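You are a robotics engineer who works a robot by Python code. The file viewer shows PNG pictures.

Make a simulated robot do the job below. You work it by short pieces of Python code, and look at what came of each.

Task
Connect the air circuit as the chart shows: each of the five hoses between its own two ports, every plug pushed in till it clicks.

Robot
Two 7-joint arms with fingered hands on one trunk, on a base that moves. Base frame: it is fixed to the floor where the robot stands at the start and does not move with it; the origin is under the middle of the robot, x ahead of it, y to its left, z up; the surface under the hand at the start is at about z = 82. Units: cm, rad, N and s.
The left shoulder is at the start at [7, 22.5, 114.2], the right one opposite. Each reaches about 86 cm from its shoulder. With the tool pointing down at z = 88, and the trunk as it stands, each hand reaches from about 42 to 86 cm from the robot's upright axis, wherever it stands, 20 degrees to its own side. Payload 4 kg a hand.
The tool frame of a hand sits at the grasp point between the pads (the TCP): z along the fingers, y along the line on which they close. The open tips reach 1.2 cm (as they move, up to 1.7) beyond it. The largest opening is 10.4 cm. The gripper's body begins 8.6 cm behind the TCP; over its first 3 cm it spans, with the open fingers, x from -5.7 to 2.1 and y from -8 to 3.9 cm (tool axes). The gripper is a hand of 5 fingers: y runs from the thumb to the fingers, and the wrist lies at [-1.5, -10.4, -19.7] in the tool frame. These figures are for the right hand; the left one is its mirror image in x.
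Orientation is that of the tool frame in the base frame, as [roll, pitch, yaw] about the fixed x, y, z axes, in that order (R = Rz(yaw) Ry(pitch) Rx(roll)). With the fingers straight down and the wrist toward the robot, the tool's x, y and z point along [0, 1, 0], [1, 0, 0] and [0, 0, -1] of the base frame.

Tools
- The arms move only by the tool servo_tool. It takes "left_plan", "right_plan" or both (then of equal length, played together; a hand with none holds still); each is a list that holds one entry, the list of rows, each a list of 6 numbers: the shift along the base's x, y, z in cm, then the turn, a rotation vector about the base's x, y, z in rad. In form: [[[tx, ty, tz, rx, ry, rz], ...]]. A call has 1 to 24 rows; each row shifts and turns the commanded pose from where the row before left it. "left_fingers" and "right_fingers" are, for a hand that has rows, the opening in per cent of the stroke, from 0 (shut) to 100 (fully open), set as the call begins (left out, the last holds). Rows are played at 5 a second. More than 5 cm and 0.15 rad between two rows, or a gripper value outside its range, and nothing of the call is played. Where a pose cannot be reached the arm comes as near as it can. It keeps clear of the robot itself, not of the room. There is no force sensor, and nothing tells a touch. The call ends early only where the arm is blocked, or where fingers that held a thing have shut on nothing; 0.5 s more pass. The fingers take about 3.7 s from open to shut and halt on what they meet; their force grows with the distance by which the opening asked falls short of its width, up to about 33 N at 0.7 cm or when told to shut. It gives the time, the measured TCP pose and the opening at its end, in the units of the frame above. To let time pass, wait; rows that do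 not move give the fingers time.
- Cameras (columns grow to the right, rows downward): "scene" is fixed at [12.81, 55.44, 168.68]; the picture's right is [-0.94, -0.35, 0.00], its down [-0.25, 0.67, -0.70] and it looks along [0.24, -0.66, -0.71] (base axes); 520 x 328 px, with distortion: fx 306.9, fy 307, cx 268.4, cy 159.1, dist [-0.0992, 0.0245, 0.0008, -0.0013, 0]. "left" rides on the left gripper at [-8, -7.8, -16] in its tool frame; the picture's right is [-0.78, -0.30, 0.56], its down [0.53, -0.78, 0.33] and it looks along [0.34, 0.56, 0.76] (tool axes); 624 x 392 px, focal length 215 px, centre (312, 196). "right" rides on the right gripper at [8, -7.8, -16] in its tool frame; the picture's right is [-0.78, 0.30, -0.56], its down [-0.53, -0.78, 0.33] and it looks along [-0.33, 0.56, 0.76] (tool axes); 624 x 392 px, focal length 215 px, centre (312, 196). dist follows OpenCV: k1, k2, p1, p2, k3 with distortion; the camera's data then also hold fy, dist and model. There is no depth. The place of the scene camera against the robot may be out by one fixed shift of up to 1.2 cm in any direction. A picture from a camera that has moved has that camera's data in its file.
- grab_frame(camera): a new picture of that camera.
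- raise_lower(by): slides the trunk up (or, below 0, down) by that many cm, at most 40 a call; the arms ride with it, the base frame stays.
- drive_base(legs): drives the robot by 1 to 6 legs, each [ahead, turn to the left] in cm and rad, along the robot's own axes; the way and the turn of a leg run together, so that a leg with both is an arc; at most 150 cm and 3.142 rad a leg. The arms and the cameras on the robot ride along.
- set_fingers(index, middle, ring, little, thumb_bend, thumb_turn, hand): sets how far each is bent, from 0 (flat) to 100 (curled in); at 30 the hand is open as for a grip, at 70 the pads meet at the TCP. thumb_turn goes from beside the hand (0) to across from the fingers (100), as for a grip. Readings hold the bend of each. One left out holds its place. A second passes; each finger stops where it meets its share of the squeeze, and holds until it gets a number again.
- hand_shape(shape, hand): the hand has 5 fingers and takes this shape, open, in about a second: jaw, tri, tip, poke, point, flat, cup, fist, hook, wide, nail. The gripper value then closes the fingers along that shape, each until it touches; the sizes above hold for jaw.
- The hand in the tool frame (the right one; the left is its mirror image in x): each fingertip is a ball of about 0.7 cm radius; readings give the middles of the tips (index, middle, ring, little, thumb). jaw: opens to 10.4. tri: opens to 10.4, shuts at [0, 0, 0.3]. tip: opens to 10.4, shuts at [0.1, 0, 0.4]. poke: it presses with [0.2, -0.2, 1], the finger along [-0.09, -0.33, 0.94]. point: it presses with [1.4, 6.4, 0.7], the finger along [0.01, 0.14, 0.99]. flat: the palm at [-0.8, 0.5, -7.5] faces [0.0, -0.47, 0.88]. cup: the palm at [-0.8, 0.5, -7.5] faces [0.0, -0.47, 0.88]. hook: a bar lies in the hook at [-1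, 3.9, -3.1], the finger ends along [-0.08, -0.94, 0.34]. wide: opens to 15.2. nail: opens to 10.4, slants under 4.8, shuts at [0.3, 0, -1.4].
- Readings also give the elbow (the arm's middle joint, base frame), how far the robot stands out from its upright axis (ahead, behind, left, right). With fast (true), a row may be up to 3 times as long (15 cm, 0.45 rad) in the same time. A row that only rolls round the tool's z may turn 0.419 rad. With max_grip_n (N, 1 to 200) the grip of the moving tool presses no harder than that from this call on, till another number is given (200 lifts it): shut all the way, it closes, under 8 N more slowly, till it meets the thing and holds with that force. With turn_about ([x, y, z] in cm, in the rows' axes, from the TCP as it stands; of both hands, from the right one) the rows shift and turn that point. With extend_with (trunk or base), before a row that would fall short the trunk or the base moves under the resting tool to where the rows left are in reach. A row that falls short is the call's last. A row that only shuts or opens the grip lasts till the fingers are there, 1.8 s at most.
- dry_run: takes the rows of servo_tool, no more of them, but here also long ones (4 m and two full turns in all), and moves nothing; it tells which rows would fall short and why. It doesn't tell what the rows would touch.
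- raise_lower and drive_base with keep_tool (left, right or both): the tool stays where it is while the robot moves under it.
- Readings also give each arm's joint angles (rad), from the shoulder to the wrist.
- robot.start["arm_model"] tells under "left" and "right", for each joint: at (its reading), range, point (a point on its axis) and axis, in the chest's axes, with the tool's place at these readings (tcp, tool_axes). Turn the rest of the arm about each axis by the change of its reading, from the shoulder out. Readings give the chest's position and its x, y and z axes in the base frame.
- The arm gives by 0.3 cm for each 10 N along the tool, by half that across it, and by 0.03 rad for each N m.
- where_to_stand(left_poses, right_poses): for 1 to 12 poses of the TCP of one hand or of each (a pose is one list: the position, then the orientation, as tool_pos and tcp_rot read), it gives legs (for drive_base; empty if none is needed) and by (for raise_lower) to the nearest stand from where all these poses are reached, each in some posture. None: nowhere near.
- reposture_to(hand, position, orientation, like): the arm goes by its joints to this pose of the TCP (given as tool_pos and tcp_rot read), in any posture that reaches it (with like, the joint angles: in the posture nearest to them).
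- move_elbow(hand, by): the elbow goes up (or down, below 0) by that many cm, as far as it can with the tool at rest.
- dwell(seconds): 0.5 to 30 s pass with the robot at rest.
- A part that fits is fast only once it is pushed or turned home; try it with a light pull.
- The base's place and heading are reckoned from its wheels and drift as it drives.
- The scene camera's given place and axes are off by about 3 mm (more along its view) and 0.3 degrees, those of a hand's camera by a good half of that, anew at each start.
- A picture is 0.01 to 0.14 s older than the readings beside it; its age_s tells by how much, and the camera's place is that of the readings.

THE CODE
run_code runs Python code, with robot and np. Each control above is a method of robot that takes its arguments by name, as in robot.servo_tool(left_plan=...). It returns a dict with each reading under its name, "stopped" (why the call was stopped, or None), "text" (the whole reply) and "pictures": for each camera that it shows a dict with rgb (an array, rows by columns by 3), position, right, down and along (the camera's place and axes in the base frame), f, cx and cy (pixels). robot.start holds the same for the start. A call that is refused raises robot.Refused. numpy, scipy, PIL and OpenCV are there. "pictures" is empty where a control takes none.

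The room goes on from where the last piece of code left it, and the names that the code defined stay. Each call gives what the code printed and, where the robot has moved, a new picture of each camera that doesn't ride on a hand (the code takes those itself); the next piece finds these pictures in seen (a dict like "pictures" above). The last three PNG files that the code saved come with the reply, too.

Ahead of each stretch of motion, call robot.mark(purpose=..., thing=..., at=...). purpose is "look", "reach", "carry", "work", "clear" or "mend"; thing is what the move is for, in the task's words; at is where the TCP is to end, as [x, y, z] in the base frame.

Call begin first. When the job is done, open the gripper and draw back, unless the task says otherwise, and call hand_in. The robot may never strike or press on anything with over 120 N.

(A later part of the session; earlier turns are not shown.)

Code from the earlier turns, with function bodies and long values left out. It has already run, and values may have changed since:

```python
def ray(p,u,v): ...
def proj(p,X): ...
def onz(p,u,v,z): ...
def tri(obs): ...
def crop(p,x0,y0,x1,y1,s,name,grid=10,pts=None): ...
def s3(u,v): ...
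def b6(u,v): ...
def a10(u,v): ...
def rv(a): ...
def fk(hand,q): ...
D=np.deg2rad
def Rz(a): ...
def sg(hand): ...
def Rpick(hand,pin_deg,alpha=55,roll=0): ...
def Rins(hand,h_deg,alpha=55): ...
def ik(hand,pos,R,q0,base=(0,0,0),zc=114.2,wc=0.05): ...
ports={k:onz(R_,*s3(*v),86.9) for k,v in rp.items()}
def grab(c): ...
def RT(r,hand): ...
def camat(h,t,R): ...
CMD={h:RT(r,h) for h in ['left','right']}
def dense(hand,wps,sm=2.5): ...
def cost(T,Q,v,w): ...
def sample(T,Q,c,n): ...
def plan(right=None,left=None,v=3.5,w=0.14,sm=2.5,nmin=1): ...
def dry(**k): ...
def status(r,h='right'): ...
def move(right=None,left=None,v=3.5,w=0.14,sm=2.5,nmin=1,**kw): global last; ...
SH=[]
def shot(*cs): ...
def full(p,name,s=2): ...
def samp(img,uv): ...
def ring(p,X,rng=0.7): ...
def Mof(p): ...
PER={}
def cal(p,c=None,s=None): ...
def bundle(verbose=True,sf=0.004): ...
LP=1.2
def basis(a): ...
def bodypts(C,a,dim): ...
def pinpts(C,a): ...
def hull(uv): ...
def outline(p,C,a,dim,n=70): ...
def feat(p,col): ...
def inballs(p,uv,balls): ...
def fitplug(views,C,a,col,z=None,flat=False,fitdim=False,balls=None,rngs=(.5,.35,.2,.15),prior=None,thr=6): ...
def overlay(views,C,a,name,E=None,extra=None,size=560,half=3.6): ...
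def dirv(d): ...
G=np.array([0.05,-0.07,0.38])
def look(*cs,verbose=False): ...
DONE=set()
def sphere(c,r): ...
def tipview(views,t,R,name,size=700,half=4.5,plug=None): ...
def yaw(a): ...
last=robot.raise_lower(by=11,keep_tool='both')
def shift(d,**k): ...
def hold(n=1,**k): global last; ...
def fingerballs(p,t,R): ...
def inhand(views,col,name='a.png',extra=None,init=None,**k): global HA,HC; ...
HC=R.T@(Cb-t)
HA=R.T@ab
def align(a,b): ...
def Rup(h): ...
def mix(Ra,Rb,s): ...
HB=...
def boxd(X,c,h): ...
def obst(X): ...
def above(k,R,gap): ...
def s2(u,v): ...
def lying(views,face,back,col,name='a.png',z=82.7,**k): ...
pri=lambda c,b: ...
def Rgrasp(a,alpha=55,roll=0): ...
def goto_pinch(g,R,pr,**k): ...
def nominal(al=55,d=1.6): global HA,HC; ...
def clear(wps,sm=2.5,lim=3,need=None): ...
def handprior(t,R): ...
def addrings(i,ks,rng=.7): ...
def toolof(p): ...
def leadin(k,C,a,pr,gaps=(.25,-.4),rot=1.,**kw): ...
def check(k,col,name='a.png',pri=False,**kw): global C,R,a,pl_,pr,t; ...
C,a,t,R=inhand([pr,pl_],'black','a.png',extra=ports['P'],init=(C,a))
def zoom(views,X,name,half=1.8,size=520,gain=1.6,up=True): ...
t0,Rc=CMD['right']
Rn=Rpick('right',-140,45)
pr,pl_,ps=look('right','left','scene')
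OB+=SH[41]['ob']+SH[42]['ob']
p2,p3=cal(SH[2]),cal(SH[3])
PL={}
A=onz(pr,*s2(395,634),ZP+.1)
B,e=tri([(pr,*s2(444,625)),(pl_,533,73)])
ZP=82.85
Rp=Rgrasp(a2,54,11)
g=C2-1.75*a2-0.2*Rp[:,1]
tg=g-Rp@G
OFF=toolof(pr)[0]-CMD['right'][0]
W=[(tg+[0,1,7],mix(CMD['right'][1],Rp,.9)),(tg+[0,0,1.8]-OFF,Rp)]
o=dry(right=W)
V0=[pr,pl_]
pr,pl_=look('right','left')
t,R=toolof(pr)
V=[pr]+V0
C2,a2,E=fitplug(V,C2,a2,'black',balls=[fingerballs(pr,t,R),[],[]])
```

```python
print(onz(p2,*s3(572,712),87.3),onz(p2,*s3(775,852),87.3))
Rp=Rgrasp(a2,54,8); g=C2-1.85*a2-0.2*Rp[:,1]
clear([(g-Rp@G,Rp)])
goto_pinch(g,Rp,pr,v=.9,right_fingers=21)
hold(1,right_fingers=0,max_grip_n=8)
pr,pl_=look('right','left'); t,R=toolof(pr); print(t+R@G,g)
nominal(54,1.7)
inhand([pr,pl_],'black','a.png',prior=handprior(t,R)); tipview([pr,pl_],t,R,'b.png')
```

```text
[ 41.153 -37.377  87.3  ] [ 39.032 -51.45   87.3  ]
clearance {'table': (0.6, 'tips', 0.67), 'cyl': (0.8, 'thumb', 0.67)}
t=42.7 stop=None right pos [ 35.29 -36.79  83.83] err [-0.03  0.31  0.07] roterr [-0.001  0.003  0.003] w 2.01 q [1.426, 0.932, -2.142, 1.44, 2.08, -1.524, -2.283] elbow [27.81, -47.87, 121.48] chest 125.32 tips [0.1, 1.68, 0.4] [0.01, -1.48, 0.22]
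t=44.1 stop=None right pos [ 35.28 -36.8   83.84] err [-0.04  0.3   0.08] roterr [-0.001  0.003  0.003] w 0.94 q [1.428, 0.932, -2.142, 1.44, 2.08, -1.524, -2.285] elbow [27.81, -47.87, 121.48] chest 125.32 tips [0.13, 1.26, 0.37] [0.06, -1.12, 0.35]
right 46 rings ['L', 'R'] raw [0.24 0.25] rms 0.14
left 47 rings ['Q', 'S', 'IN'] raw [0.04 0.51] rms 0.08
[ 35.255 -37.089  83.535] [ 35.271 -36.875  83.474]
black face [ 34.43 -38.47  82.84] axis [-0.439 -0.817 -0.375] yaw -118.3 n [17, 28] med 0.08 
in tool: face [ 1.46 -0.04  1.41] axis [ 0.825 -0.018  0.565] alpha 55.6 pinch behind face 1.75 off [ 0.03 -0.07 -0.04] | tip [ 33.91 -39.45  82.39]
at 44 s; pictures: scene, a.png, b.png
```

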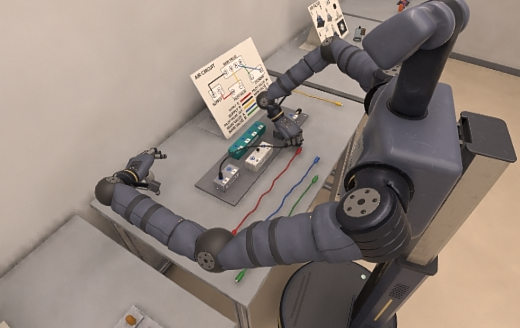

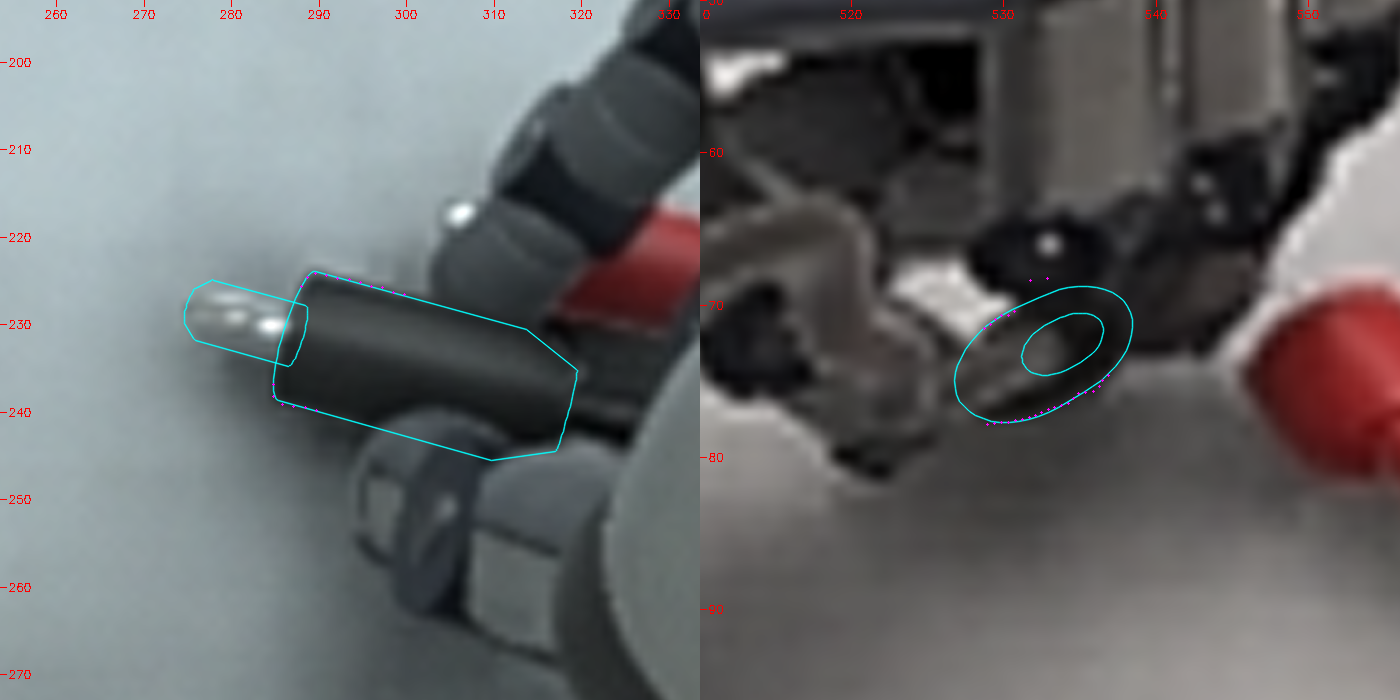

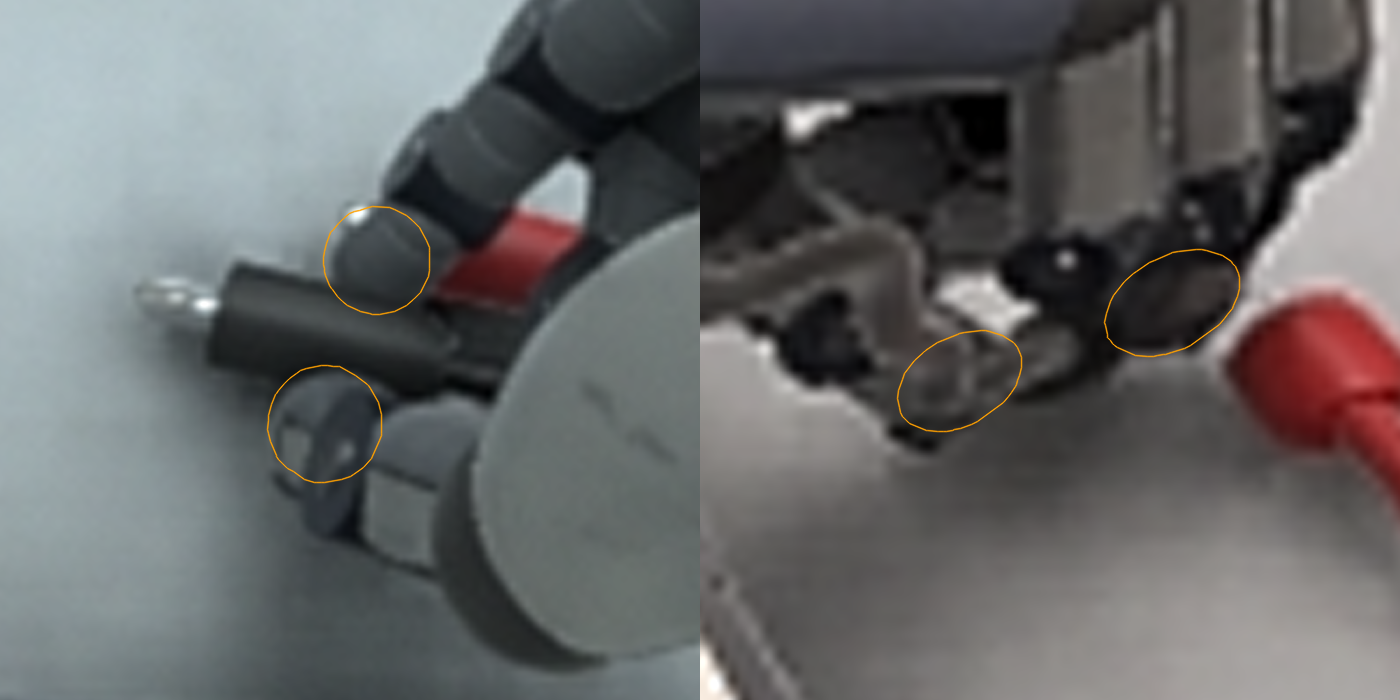

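```python
def above(k,R,gap): return ports[k]+[0,0,gap]-R@(HC+HA*LP)-OFFI
OFFI=np.array([.15,.37,.12])
HB+=[('thenar',[1,-3,-9],1.6)]
Ri=Rup(0); t0,Rc=CMD['right']
W=[(t0+[.5,2.5,6],mix(Rc,Ri,.08)),([44,-28,96],mix(Rc,Ri,.5)),(above('S',Ri,4)+[-1,0,0],mix(Rc,Ri,.97)),(above('S',Ri,.8),Ri)]
clear(W,sm=1.5,need=.5); o=dry(right=W,sm=1.5); assert o['text'].startswith('every')
robot.mark(purpose='carry',thing='black hose plug to main valve S',at=W[-1][0].tolist())
move(right=W,sm=1.5)
def lock(p,k,rng=.35):
    """shift the calibrated view so that port k's ring is seen exactly at its place"""
    o=ring(p,ports[k],rng); d=ray(p,*o[0])[1]; e=ports[k]-p['position']; sh=e-(e@d)*d
    print('lock',p['cam'],k,'score',round(o[1]),'shift',sh.round(2))
    if o[1]>5 and np.linalg.norm(sh)<.3: PER[id(p['raw'])]=PER.get(id(p['raw']),np.zeros(6))+np.r_[sh,0,0,0]
    return cal(p)
def check(k,col,name='a.png',pri=False,lockr=False,**kw):
    global pr,pl_,C,a,t,R
    pr,pl_=look('right','left')
    if lockr: pr=lock(pr,k)
    C,a,t,R=inhand([pr,pl_],col,name,extra=ports[k],prior=handprior(*toolof(pr)) if pri else None,**kw)
    print('>> tip-port',(C+a*LP-ports[k]).round(2),'face gap',(C[2]-ports[k][2]).round(2),'tilt',np.degrees(a[:2]).round(1),'tool-cmd',(t-CMD['right'][0]).round(2))
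    zoom([pr,pl_],ports[k]+[0,0,1.3],'b.png',2.6,700)
check('S','black',lockr=True); full(pl_,'c.png')
```

```text
clearance {'table': (0.5, 'tips', 0.0), 'cyl': (0.7, 'thumb', 0.0)}
rows 15 every row is in reach
right fingertips at the last pose, as now bent (base frame): [[56.3, -22.4, 91.1], [52.1, -24.1, 95.1], [52.4, -24.5, 96.8], [52.5, -24.6, 98.1], [56.3, -24.8, 91.1]]
t=47.5 stop=None right pos [ 56.04 -23.68  91.28] err [0.11 0.1  0.08] roterr [ 0.004 -0.     0.002] w 1.03 q [1.087, 1.171, -1.681, 1.845, 1.997, 0.026, -1.941] elbow [19.85, -51.96, 117.9] chest 125.29 tips [0.13, 1.26, 0.37] [0.06, -1.12, 0.35]
right 48 rings ['S', 'X', 'IN'] raw [-0.56  0.08] rms 0.12
left 49 rings ['Q', 'IN'] raw [0.3  0.46] rms 0.04
lock right S score 21 shift [-0.  0. -0.]
black face [ 56.56 -23.48  89.36] axis [ 0.021  0.012 -1.   ] yaw 31.0 n [24, 18] med 0.09 
in tool: face [1.41 0.01 1.46] axis [ 0.812 -0.009  0.583] alpha 54.3 pinch behind face 1.73 off [ 0.05 -0.1  -0.07] | tip [ 56.59 -23.46  88.16]
>> tip-port [ 0.17 -0.05  0.85] face gap 2.05 tilt [1.2 0.7] tool-cmd [0.23 0.25 0.15]
at 48 s; pictures: scene, a.png, b.png, c.png
```

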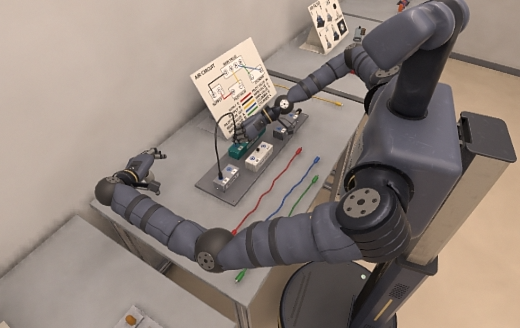

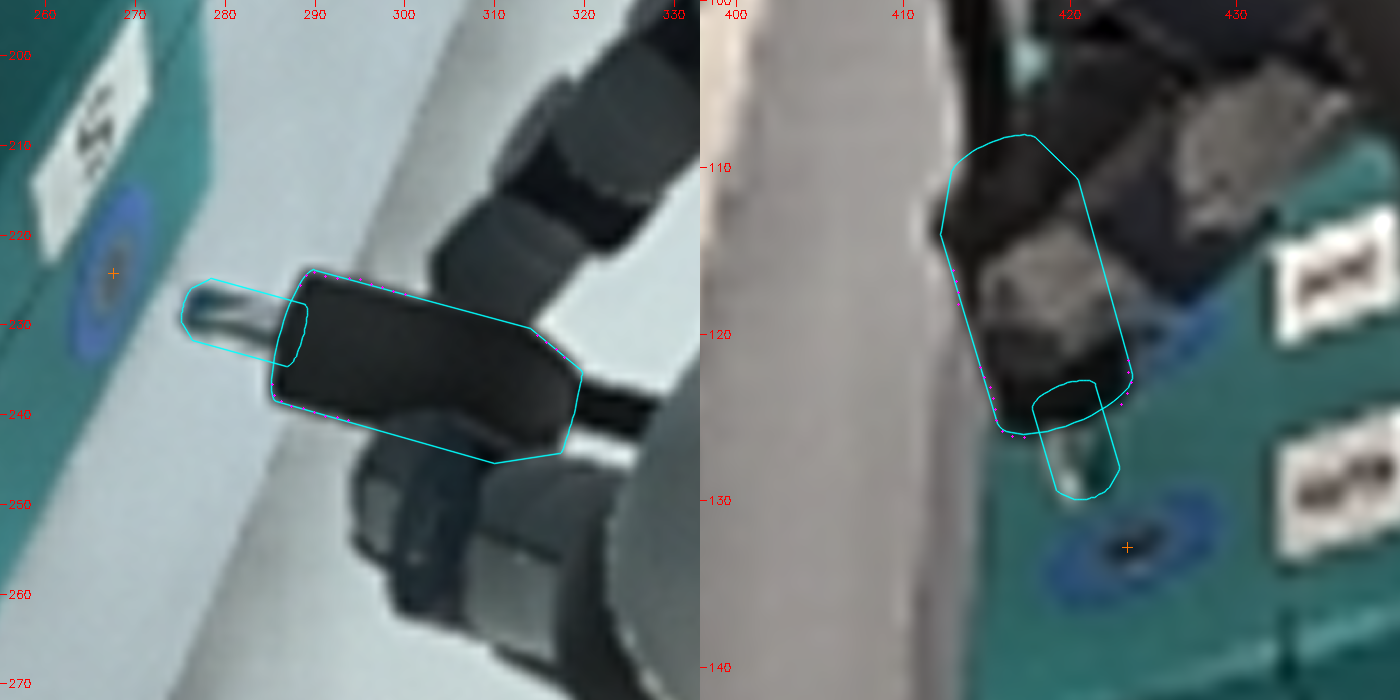

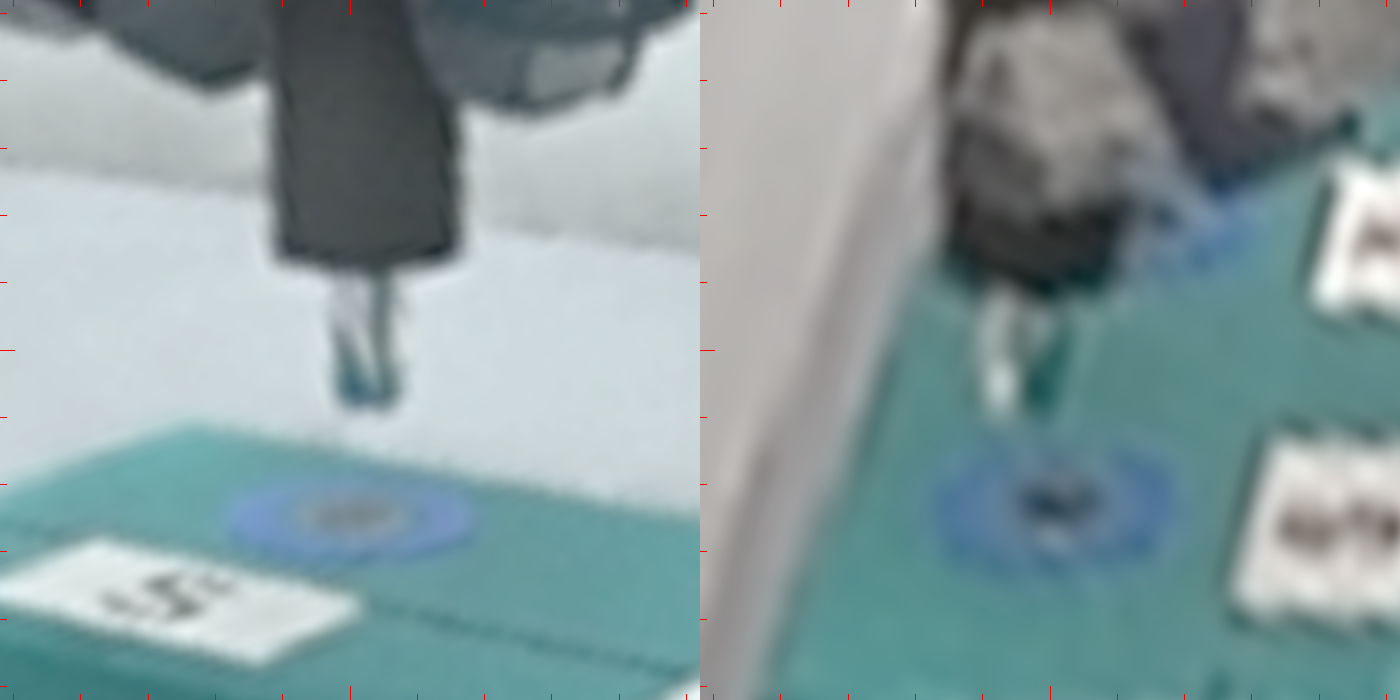

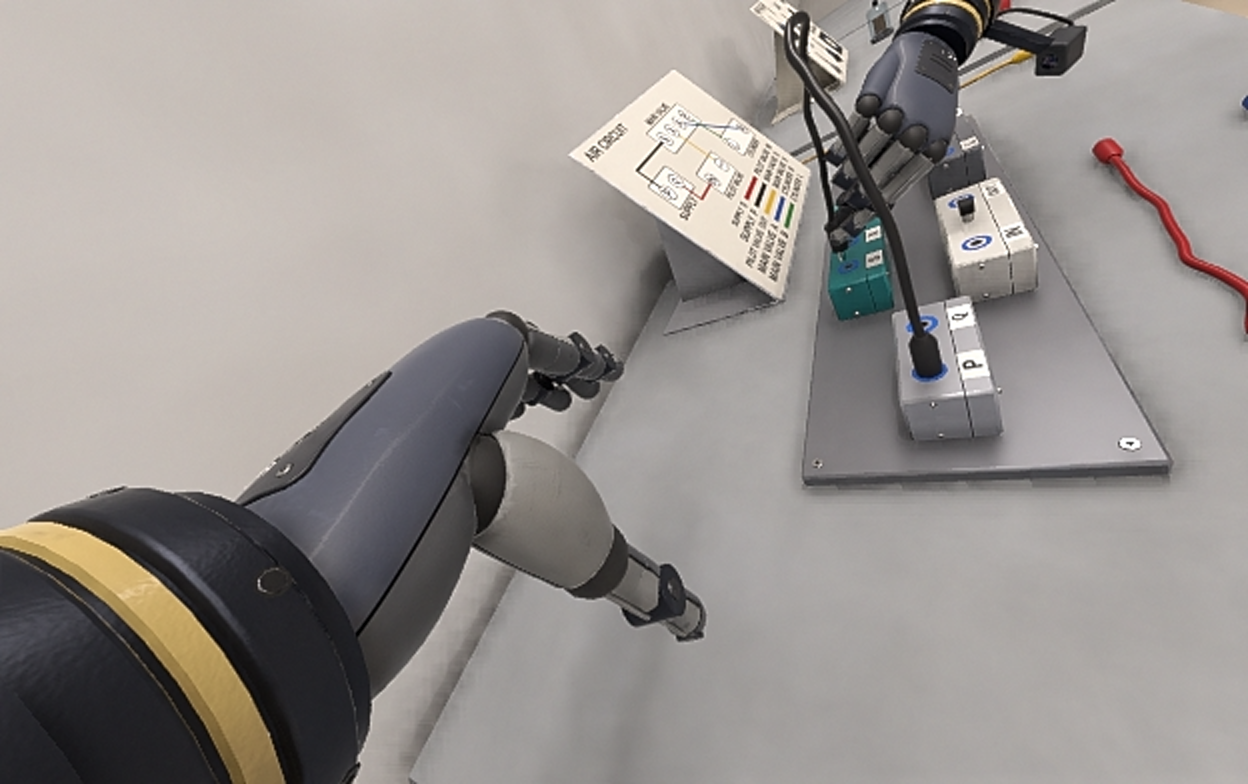

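```python
robot.mark(purpose='work',thing='push black plug into main valve S',at=(ports['S']+[-.3,0,1.8]).tolist())
leadin('S',C+[.03,0,0],a,pr,gaps=(.2,-.5),rot=.5)
check('S','black')
```

```text
t=49.5 stop=None right pos [ 55.95 -23.54  90.02] err [0.19 0.17 0.16] roterr [0.005 0.001 0.005] w 1.03 q [1.056, 1.157, -1.67, 1.827, 1.979, 0.026, -1.934] elbow [19.8, -51.61, 117.69] chest 125.29 tips [0.07, 1.29, 0.39] [0.06, -1.12, 0.35]
right 50 rings ['X', 'IN'] raw [-1.27  0.26] rms 0.08
left 51 rings ['Q', 'IN'] raw [0.2  0.51] rms 0.03
black face [ 56.31 -23.43  88.17] axis [ 0.006 -0.016 -1.   ] yaw -69.2 n [23, 18] med 0.11 
in tool: face [ 1.35 -0.02  1.41] axis [ 0.813 -0.031  0.582] alpha 54.4 pinch behind face 1.66 off [ 0.04 -0.1  -0.07] | tip [ 56.32 -23.45  86.97]
>> tip-port [-0.1  -0.04 -0.34] face gap 0.86 tilt [ 0.3 -0.9] tool-cmd [0.18 0.27 0.23]
at 50 s; pictures: scene, a.png, b.png
```

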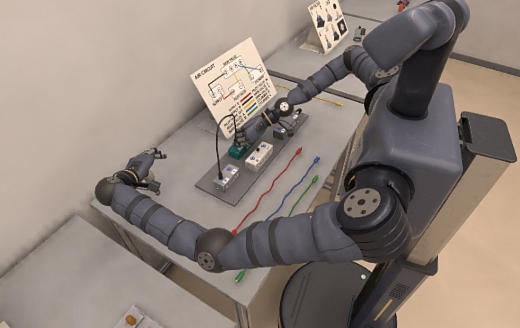

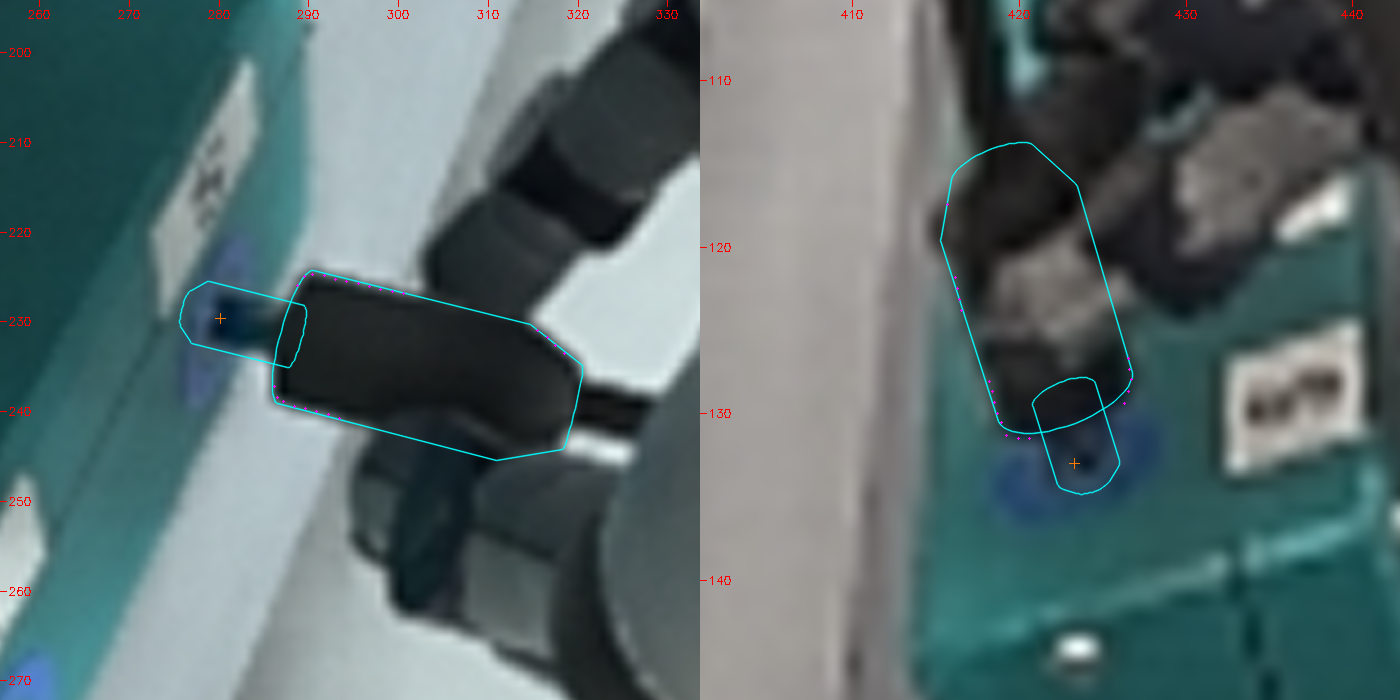

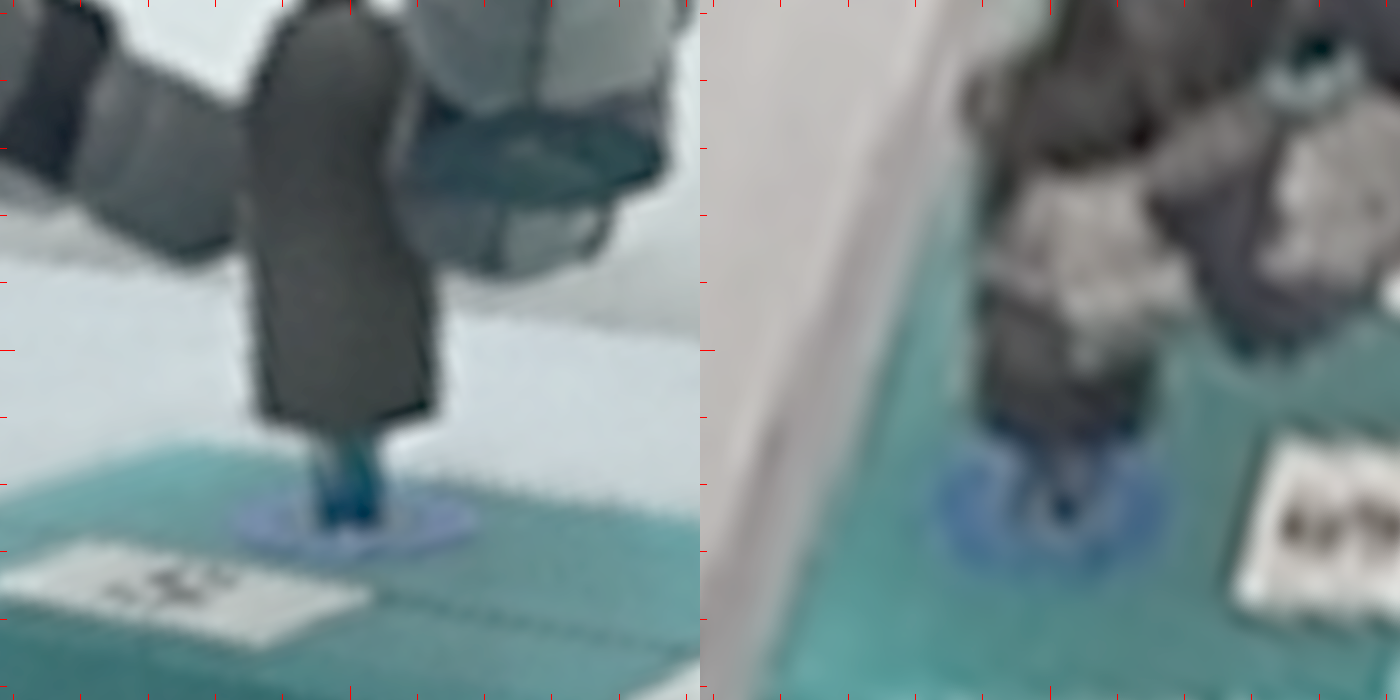

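```python
T_IN=CMD['right']
def push(h,depth,lat=(.38,-.3),n=26):
    t0,Rc=CMD['right']; d=Rz(D(h))@np.array([lat[0],lat[1],-depth])
    move(right=[(t0+d,Rc)],v=.42,sm=0,right_fingers=0,max_grip_n=n)
def seat(k,name='b.png'):
    global pr,pl_
    pr,pl_=look('right','left'); t,R=toolof(pr); print('tool-cmd',(t-CMD['right'][0]).round(2),'pinch-port',(t+R@G-ports[k]).round(2))
    zoom([pr,pl_],ports[k]+[0,0,1.3],name,2.6,700)
push(0,1.62); DONE.add('S'); seat('S')
```

```text
t=53.6 stop=None right pos [ 56.02 -23.44  89.36] err [-0.12  0.57  1.12] roterr [ 0.009 -0.007  0.006] w 0.87 q [0.853, 1.136, -1.438, 1.791, 1.941, -0.035, -1.967] elbow [18.95, -51.63, 115.27] chest 125.29 tips [0.07, 1.29, 0.39] [-0.3, -1.03, 0.2]
right 52 rings ['X', 'IN', 'OUT'] raw [-0.83 -0.46] rms 0.25
left 53 rings ['Q', 'IN'] raw [-0.68  0.04] rms 0.2
tool-cmd [-0.06  0.54  1.15] pinch-port [-0.05 -0.12  1.82]
at 54 s; pictures: scene, b.png
```

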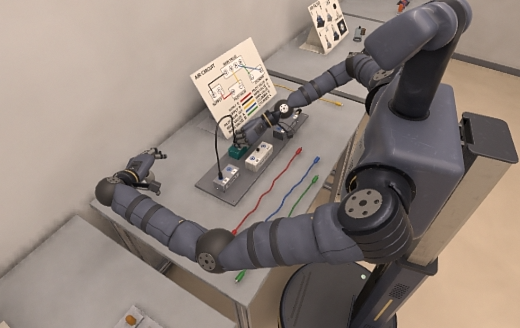

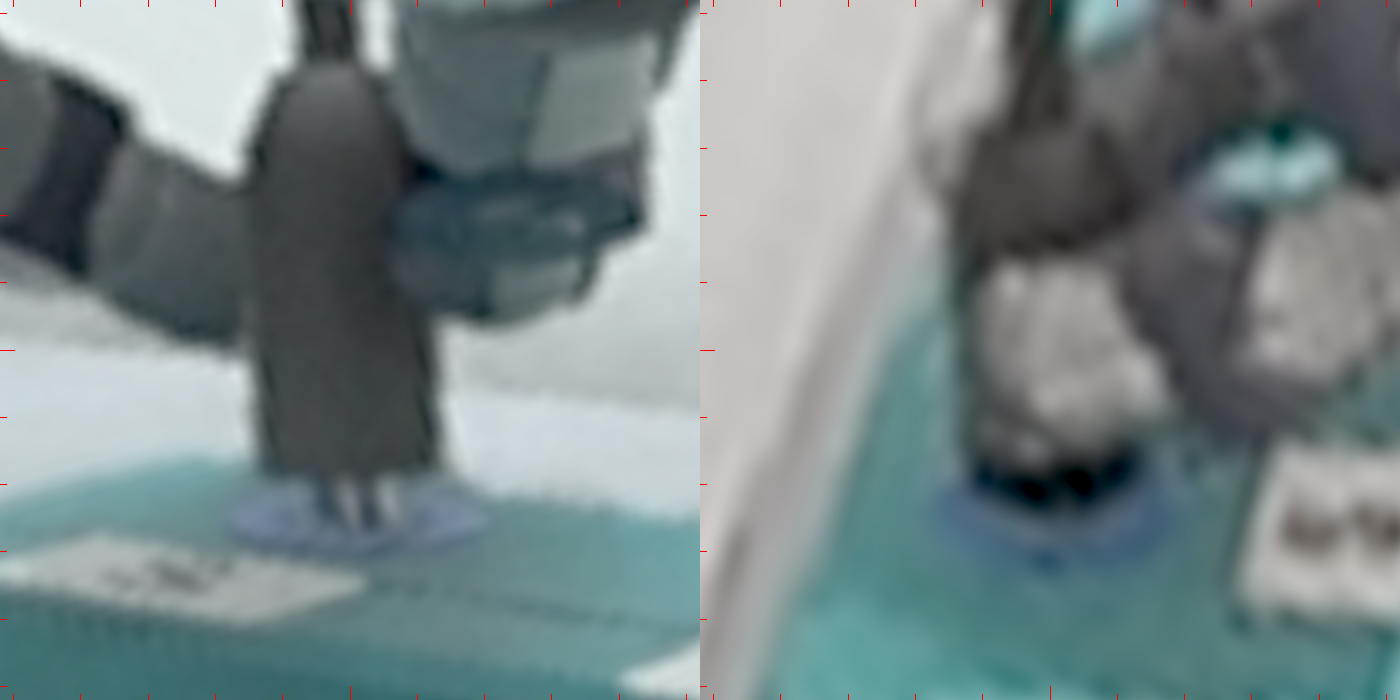

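```python
shift([-0.04,-0.25,-.3],v=.3,right_fingers=0,max_grip_n=31); seat('S')
```

```text
t=54.4 stop=None right pos [ 56.02 -23.79  88.81] err [-0.08  0.47  0.87] roterr [ 0.013 -0.007  0.007] w 0.86 q [0.773, 1.129, -1.344, 1.778, 1.955, -0.065, -2.009] elbow [18.34, -51.37, 114.21] chest 125.28 tips [-0.05, 1.4, 0.43] [-0.39, -0.77, 0.06]
left 55 rings ['Q', 'IN'] raw [-0.7   0.03] rms 0.14
tool-cmd [-0.2   0.69  1.09] pinch-port [-0.23 -0.22  1.45]
at 54 s; pictures: scene, b.png
```

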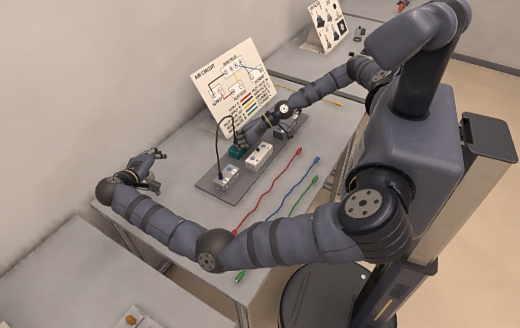

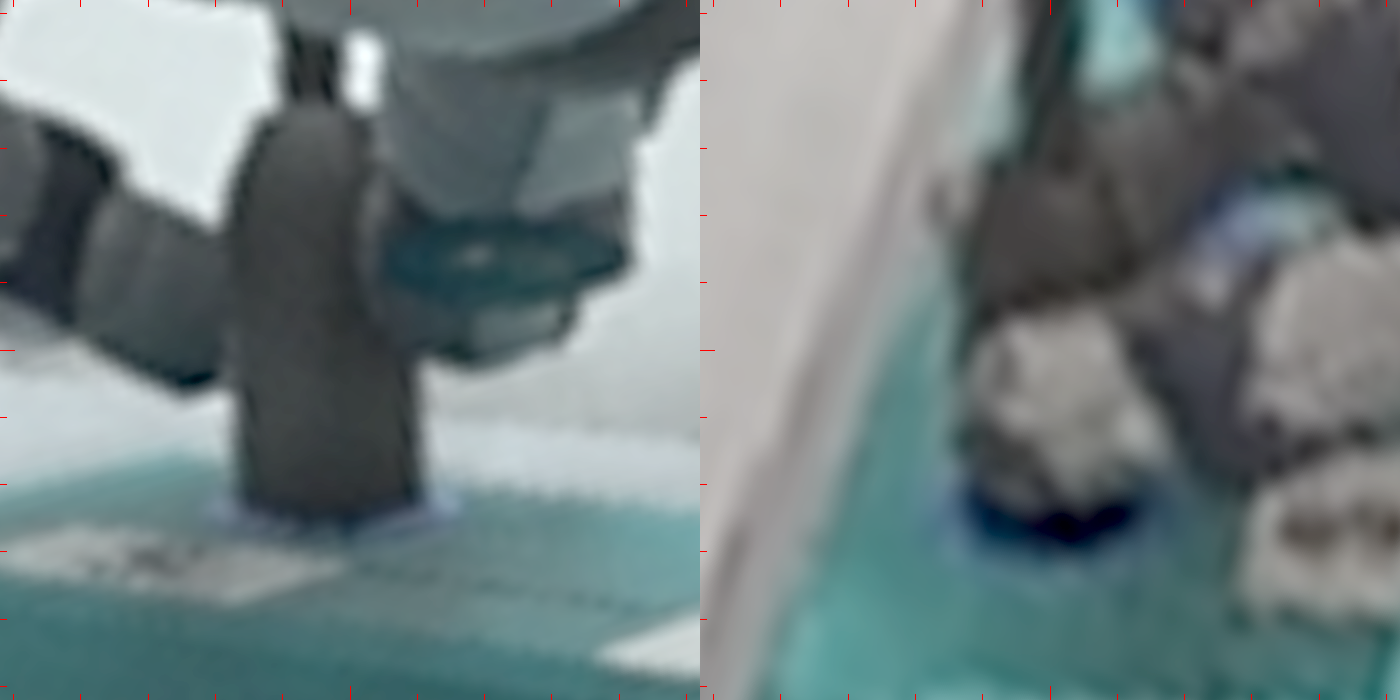

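```python
def pull(k,up):
    t0,Rc=CMD['right']; ti=T_IN[0]
    move(right=[([ti[0],ti[1],t0[2]+up],Rc),([ti[0],ti[1],t0[2]+up+.45],Rc)],v=.5,sm=0,right_fingers=0,max_grip_n=5); seat(k)
pull('S',.92)
```

```text
t=55.9 stop=None right pos [ 56.   -23.58  89.23] err [ 0.24  0.13 -0.08] roterr [0.003 0.008 0.004] w 0.81 q [0.998, 1.148, -1.616, 1.813, 1.941, 0.014, -1.915] elbow [19.78, -51.67, 116.87] chest 125.17 tips [0.08, 1.37, 0.53] [-0.08, -1.27, 0.33]
right 56 rings ['X', 'A', 'IN'] raw [0.72 0.69] rms 0.11
left 57 rings ['Q', 'IN'] raw [ 1.24 -0.12] rms 0.09
tool-cmd [ 0.12  0.25 -0.06] pinch-port [-0.25 -0.11  1.67]
at 56 s; pictures: scene, b.png
```

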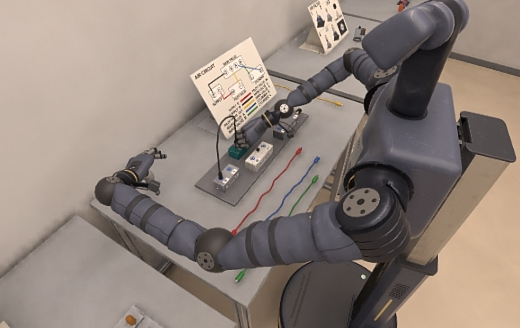

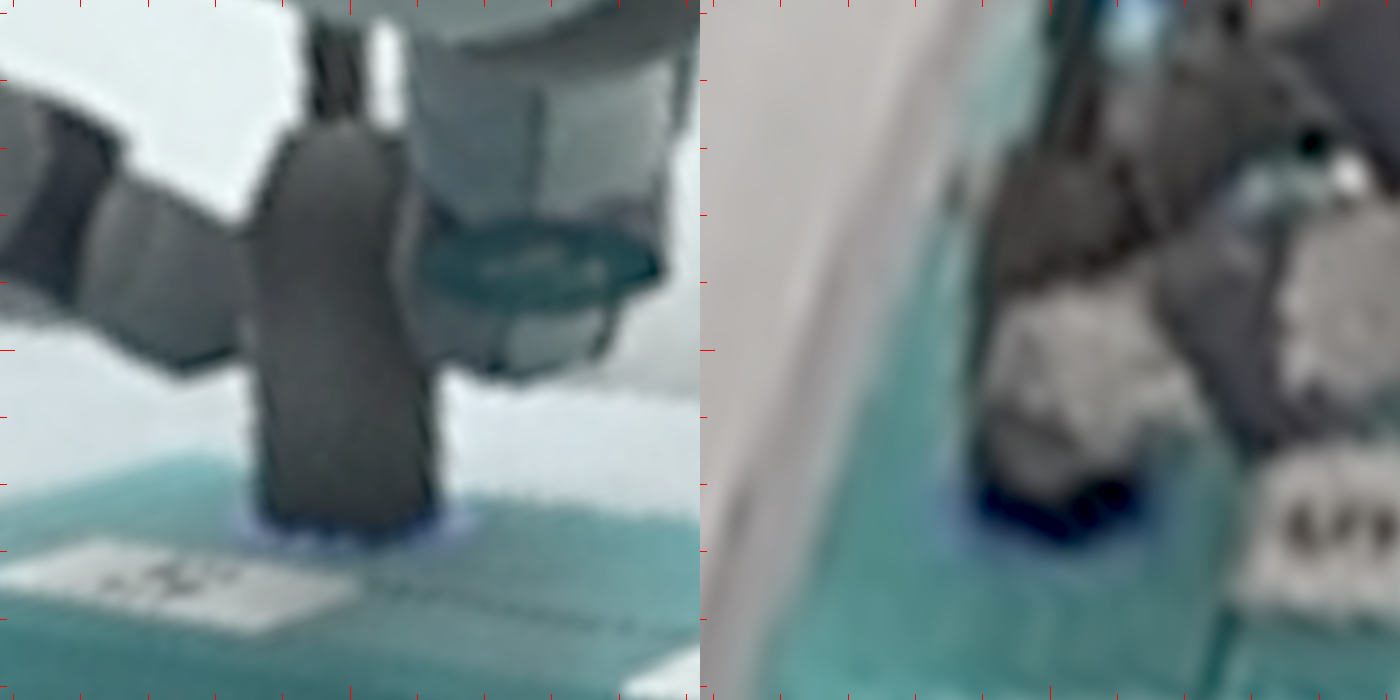

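```python
ARCH=[('P','S')]
def archpts(a,b):
    A=ports[a]+[0,0,3];B=ports[b]+[0,0,3]; s=np.linalg.norm(B-A); e=(B-A)/s; leg=(42-np.pi*s/2)/2; up=np.array([0,0,1.])
    return np.array([P_+up*z for P_ in (A,B) for z in np.linspace(0,leg,8)]+[(A+B)/2+up*leg+s/2*(np.cos(x)*e+np.sin(x)*up) for x in np.linspace(0,np.pi,16)])
obst0=obst
def obst(X):
    o=obst0(X)
    for a_,b_ in ARCH: o['hose'+a_+b_]=np.linalg.norm(X[:,None]-archpts(a_,b_)[None],axis=2).min(1)-.4
    return o
def clear(wps,sm=2.5,lim=3,need=None,skip=()):
    rows,Ts,Qs=plan(right=wps,v=1,w=.05,sm=sm)['right']; best={}
    for n,c,r in HB:
        for k,d in obst(Ts+Qs.apply(c)).items():
            if k not in best or d.min()-r<best[k][0]: best[k]=(round(float(d.min()-r),1),n,round(float(d.argmin()/len(d)),2))
    print('clearance',{k:v for k,v in best.items() if v[0]<lim})
    if need is not None: assert all(v[0]>=need or v[2]<.03 or k in skip for k,v in best.items()),'too close'
def go(W,sm=1.5,need=.5,skip=(),**k):
    clear(W,sm=sm,need=need,skip=skip); o=dry(right=W,sm=sm); assert o['text'].startswith('every'); move(right=W,sm=sm,**k)
p41=cal(SH[41])
Cb,ab=lying([p41,p2],s2(389,471),s2(436,453),'blue','a.png',z=ZP)
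robot.mark(purpose='clear',thing='black plug in main valve S',at=[48,-23.6,94])
hold(1,right_fingers=30,max_grip_n=8)
t0,Rc=CMD['right']; Rp=Rgrasp(ab,55); g=Cb-1.75*ab; tg=g-Rp@G
W=[(t0+[-4,0,2.5],Rc),([42,-25,96],mix(Rc,Rp,.15)),(tg+[1,0,9],mix(Rc,Rp,.88)),(tg+[0,0,1.8]-[0,.15,.1],Rp)]
robot.mark(purpose='reach',thing='blue hose plug',at=tg.tolist())
go(W)
pr,pl_=look('right','left'); t,R=toolof(pr)
V=[pr,p41,p2]
Cx,ax,E=fitplug(V,Cb,ab,'blue',balls=[fingerballs(pr,t,R),[],[]]); overlay(V,Cx,ax,'a.png',E)
Cb,ab,E=fitplug([pr],Cb,ab,'blue',z=ZP,flat=True,balls=[fingerballs(pr,t,R)])
print('pinch',t+R@G,'goal',Cb-1.75*ab); tipview([pr,pl_],t,R,'b.png',plug=(Cb,ab))
```

```text
blue face [ 25.03 -32.97  82.85] axis [-0.242 -0.97  -0.   ] yaw -104.0 n [54, 48] med 0.1 
t=57.4 stop=None right pos [ 55.79 -23.6   89.42] err [0.03 0.11 0.11] roterr [0.003 0.005 0.006] w 3.38 q [1.0, 1.15, -1.616, 1.815, 1.941, 0.016, -1.916] elbow [19.77, -51.79, 116.93] chest 125.18 tips [0.12, 2.26, 0.43] [-0.01, -2.38, 0.29]
clearance {'table': (1.8, 'tips', 0.98), 'main': (1.2, 'tips', 0.0), 'button': (2.8, 'palm', 0.0), 'plugS': (-0.2, 'tips', 0.0), 'hosePS': (0.2, 'curl', 0.0)}
rows 18 right hand would fall short: row 4, 5, 6, 7, 8, 9, 10, 11, 12, 13, 14, 15, 16 (row 4: joint 3, 5 at its end (1 is at the shoulder); short by 0.9 cm and 0.017 rad; another posture of the arm reaches the last pose; with extend_with the robot looks for a place from which the rows are in reach)
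right fingertips at the last pose, as now bent (base frame): [[23.2, -30.8, 84.7], [26.7, -27.8, 88.4], [27.5, -26.0, 88.3], [27.8, -24.7, 88.1], [27.8, -31.8, 84.7]]
Traceback (most recent call last):
  File "code39", line 27, in <module>
    go(W)
    ~~^^^
  File "code39", line 19, in go
    clear(W,sm=sm,need=need,skip=skip); o=dry(right=W,sm=sm); assert o['text'].startswith('every'); move(right=W,sm=sm,**k)
                                                                     ~~~~~~~~~~~~~~~~~~~~^^^^^^^^^
AssertionError
at 57 s; pictures: scene, a.png
```

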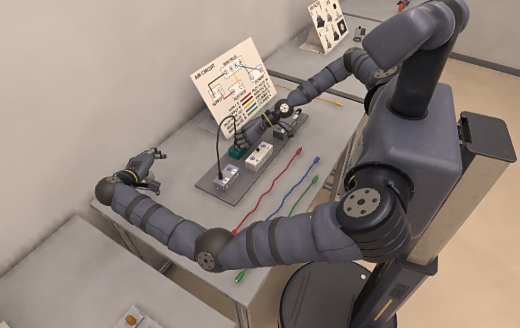

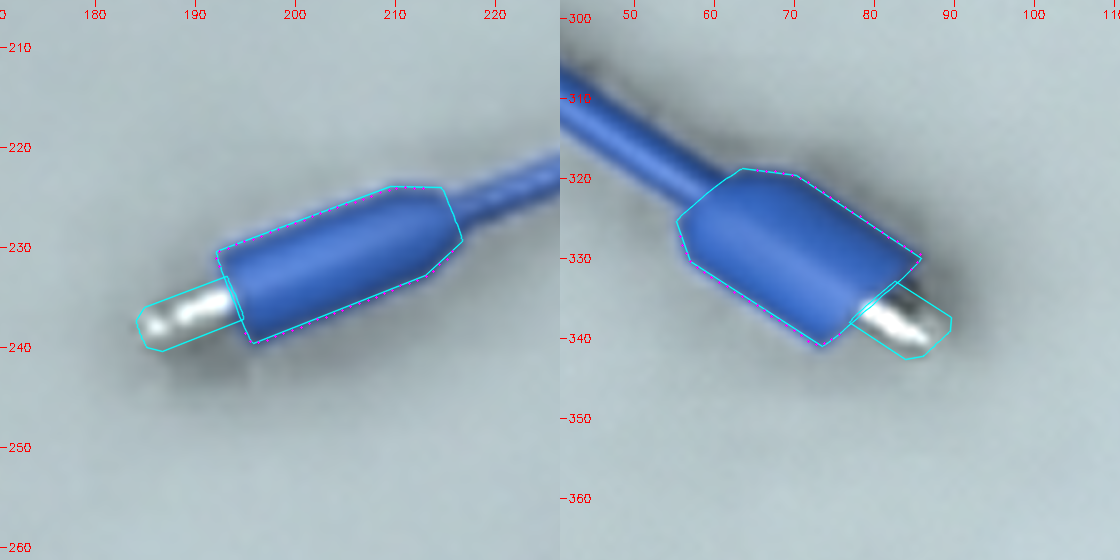

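```python
for f0,f1 in [(.05,.3),(.1,.4),(.15,.5)]:
    W=[(t0+[-4,-.3,2.5],mix(Rc,Rp,f0)),([42,-27,95],mix(Rc,Rp,f1)),(tg+[1,0,8],mix(Rc,Rp,.93)),(tg+[0,0,1.8]-[0,.15,.1],Rp)]
    clear(W,sm=1.5,lim=5); o=dry(right=W,sm=1.5)
```

```text
clearance {'table': (1.8, 'tips', 0.98), 'main': (1.2, 'tips', 0.0), 'pilot': (3.8, 'palm', 0.0), 'button': (2.8, 'palm', 0.0), 'plugS': (-0.2, 'tips', 0.0), 'hosePS': (0.2, 'curl', 0.0)}
rows 17 every row is in reach
right fingertips at the last pose, as now bent (base frame): [[23.2, -30.8, 84.7], [26.8, -27.8, 88.4], [27.5, -26.0, 88.3], [27.8, -24.7, 88.1], [27.8, -31.8, 84.7]]
clearance {'table': (1.8, 'tips', 0.98), 'main': (1.2, 'tips', 0.0), 'pilot': (3.8, 'palm', 0.0), 'button': (2.8, 'palm', 0.0), 'plugS': (-0.2, 'tips', 0.0), 'hosePS': (0.2, 'curl', 0.0)}
rows 17 every row is in reach
right fingertips at the last pose, as now bent (base frame): [[23.2, -30.8, 84.7], [26.8, -27.7, 88.4], [27.5, -26.0, 88.3], [27.8, -24.7, 88.1], [27.8, -31.8, 84.7]]
clearance {'table': (1.8, 'tips', 0.98), 'main': (1.2, 'tips', 0.0), 'pilot': (3.8, 'palm', 0.0), 'button': (2.8, 'palm', 0.0), 'plugS': (-0.2, 'tips', 0.0), 'hosePS': (0.2, 'curl', 0.0)}
rows 17 every row is in reach
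right fingertips at the last pose, as now bent (base frame): [[23.2, -30.8, 84.7], [26.8, -27.8, 88.4], [27.5, -26.0, 88.3], [27.8, -24.7, 88.1], [27.8, -31.8, 84.7]]
at 57 s; pictures: scene
```

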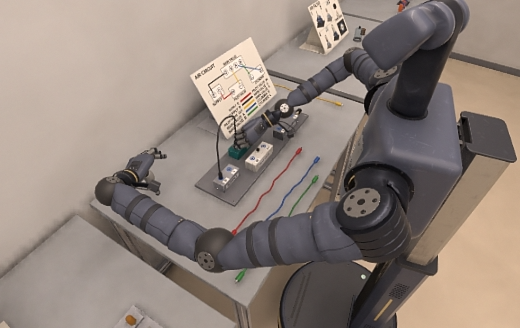

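```python
W=[(t0+[-4,-.3,2.5],mix(Rc,Rp,.08)),([42,-27,95],mix(Rc,Rp,.38)),(tg+[1,0,8],mix(Rc,Rp,.93)),(tg+[0,0,1.8]-[0,.15,.1],Rp)]
go(W)
pr,pl_=look('right','left'); t,R=toolof(pr)
V=[pr,p41,p2]
Cx,ax,E=fitplug(V,Cb,ab,'blue',balls=[fingerballs(pr,t,R),[],[]]); overlay(V,Cx,ax,'a.png',E)
Cb,ab,E=fitplug([pr],Cb,ab,'blue',z=ZP,flat=True,balls=[fingerballs(pr,t,R)])
print('pinch',t+R@G,'goal',Cb-1.75*ab); tipview([pr,pl_],t,R,'b.png',plug=(Cb,ab))
```

```text
clearance {'table': (1.8, 'tips', 0.98), 'main': (1.2, 'tips', 0.0), 'button': (2.8, 'palm', 0.0), 'plugS': (-0.2, 'tips', 0.0), 'hosePS': (0.2, 'curl', 0.0)}
rows 17 every row is in reach
right fingertips at the last pose, as now bent (base frame): [[23.2, -30.8, 84.7], [26.7, -27.8, 88.4], [27.5, -26.0, 88.3], [27.8, -24.7, 88.1], [27.8, -31.8, 84.7]]
t=61.3 stop=None right pos [ 25.66 -30.78  84.91] err [0.22 0.38 0.08] roterr [ 0.     0.002 -0.003] w 3.27 q [1.381, 0.768, -2.196, 1.895, 1.77, -1.545, -1.59] elbow [31.32, -44.19, 119.72] chest 125.34 tips [0.03, 2.29, 0.38] [-0.01, -2.38, 0.29]
left 59 rings ['Q', 'IN'] raw [-0.03  0.18] rms 0.14
blue face [ 24.98 -32.92  82.45] axis [-0.241 -0.97  -0.014] yaw -103.9 n [49, 54, 49] med 0.2 
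blue face [ 25.18 -32.85  82.85] axis [-0.23  -0.973  0.   ] yaw -103.3 n [49] med 0.07 
pinch [ 25.731 -30.982  84.667] goal [ 25.583 -31.148  82.85 ]
at 61 s; pictures: scene, a.png, b.png
```

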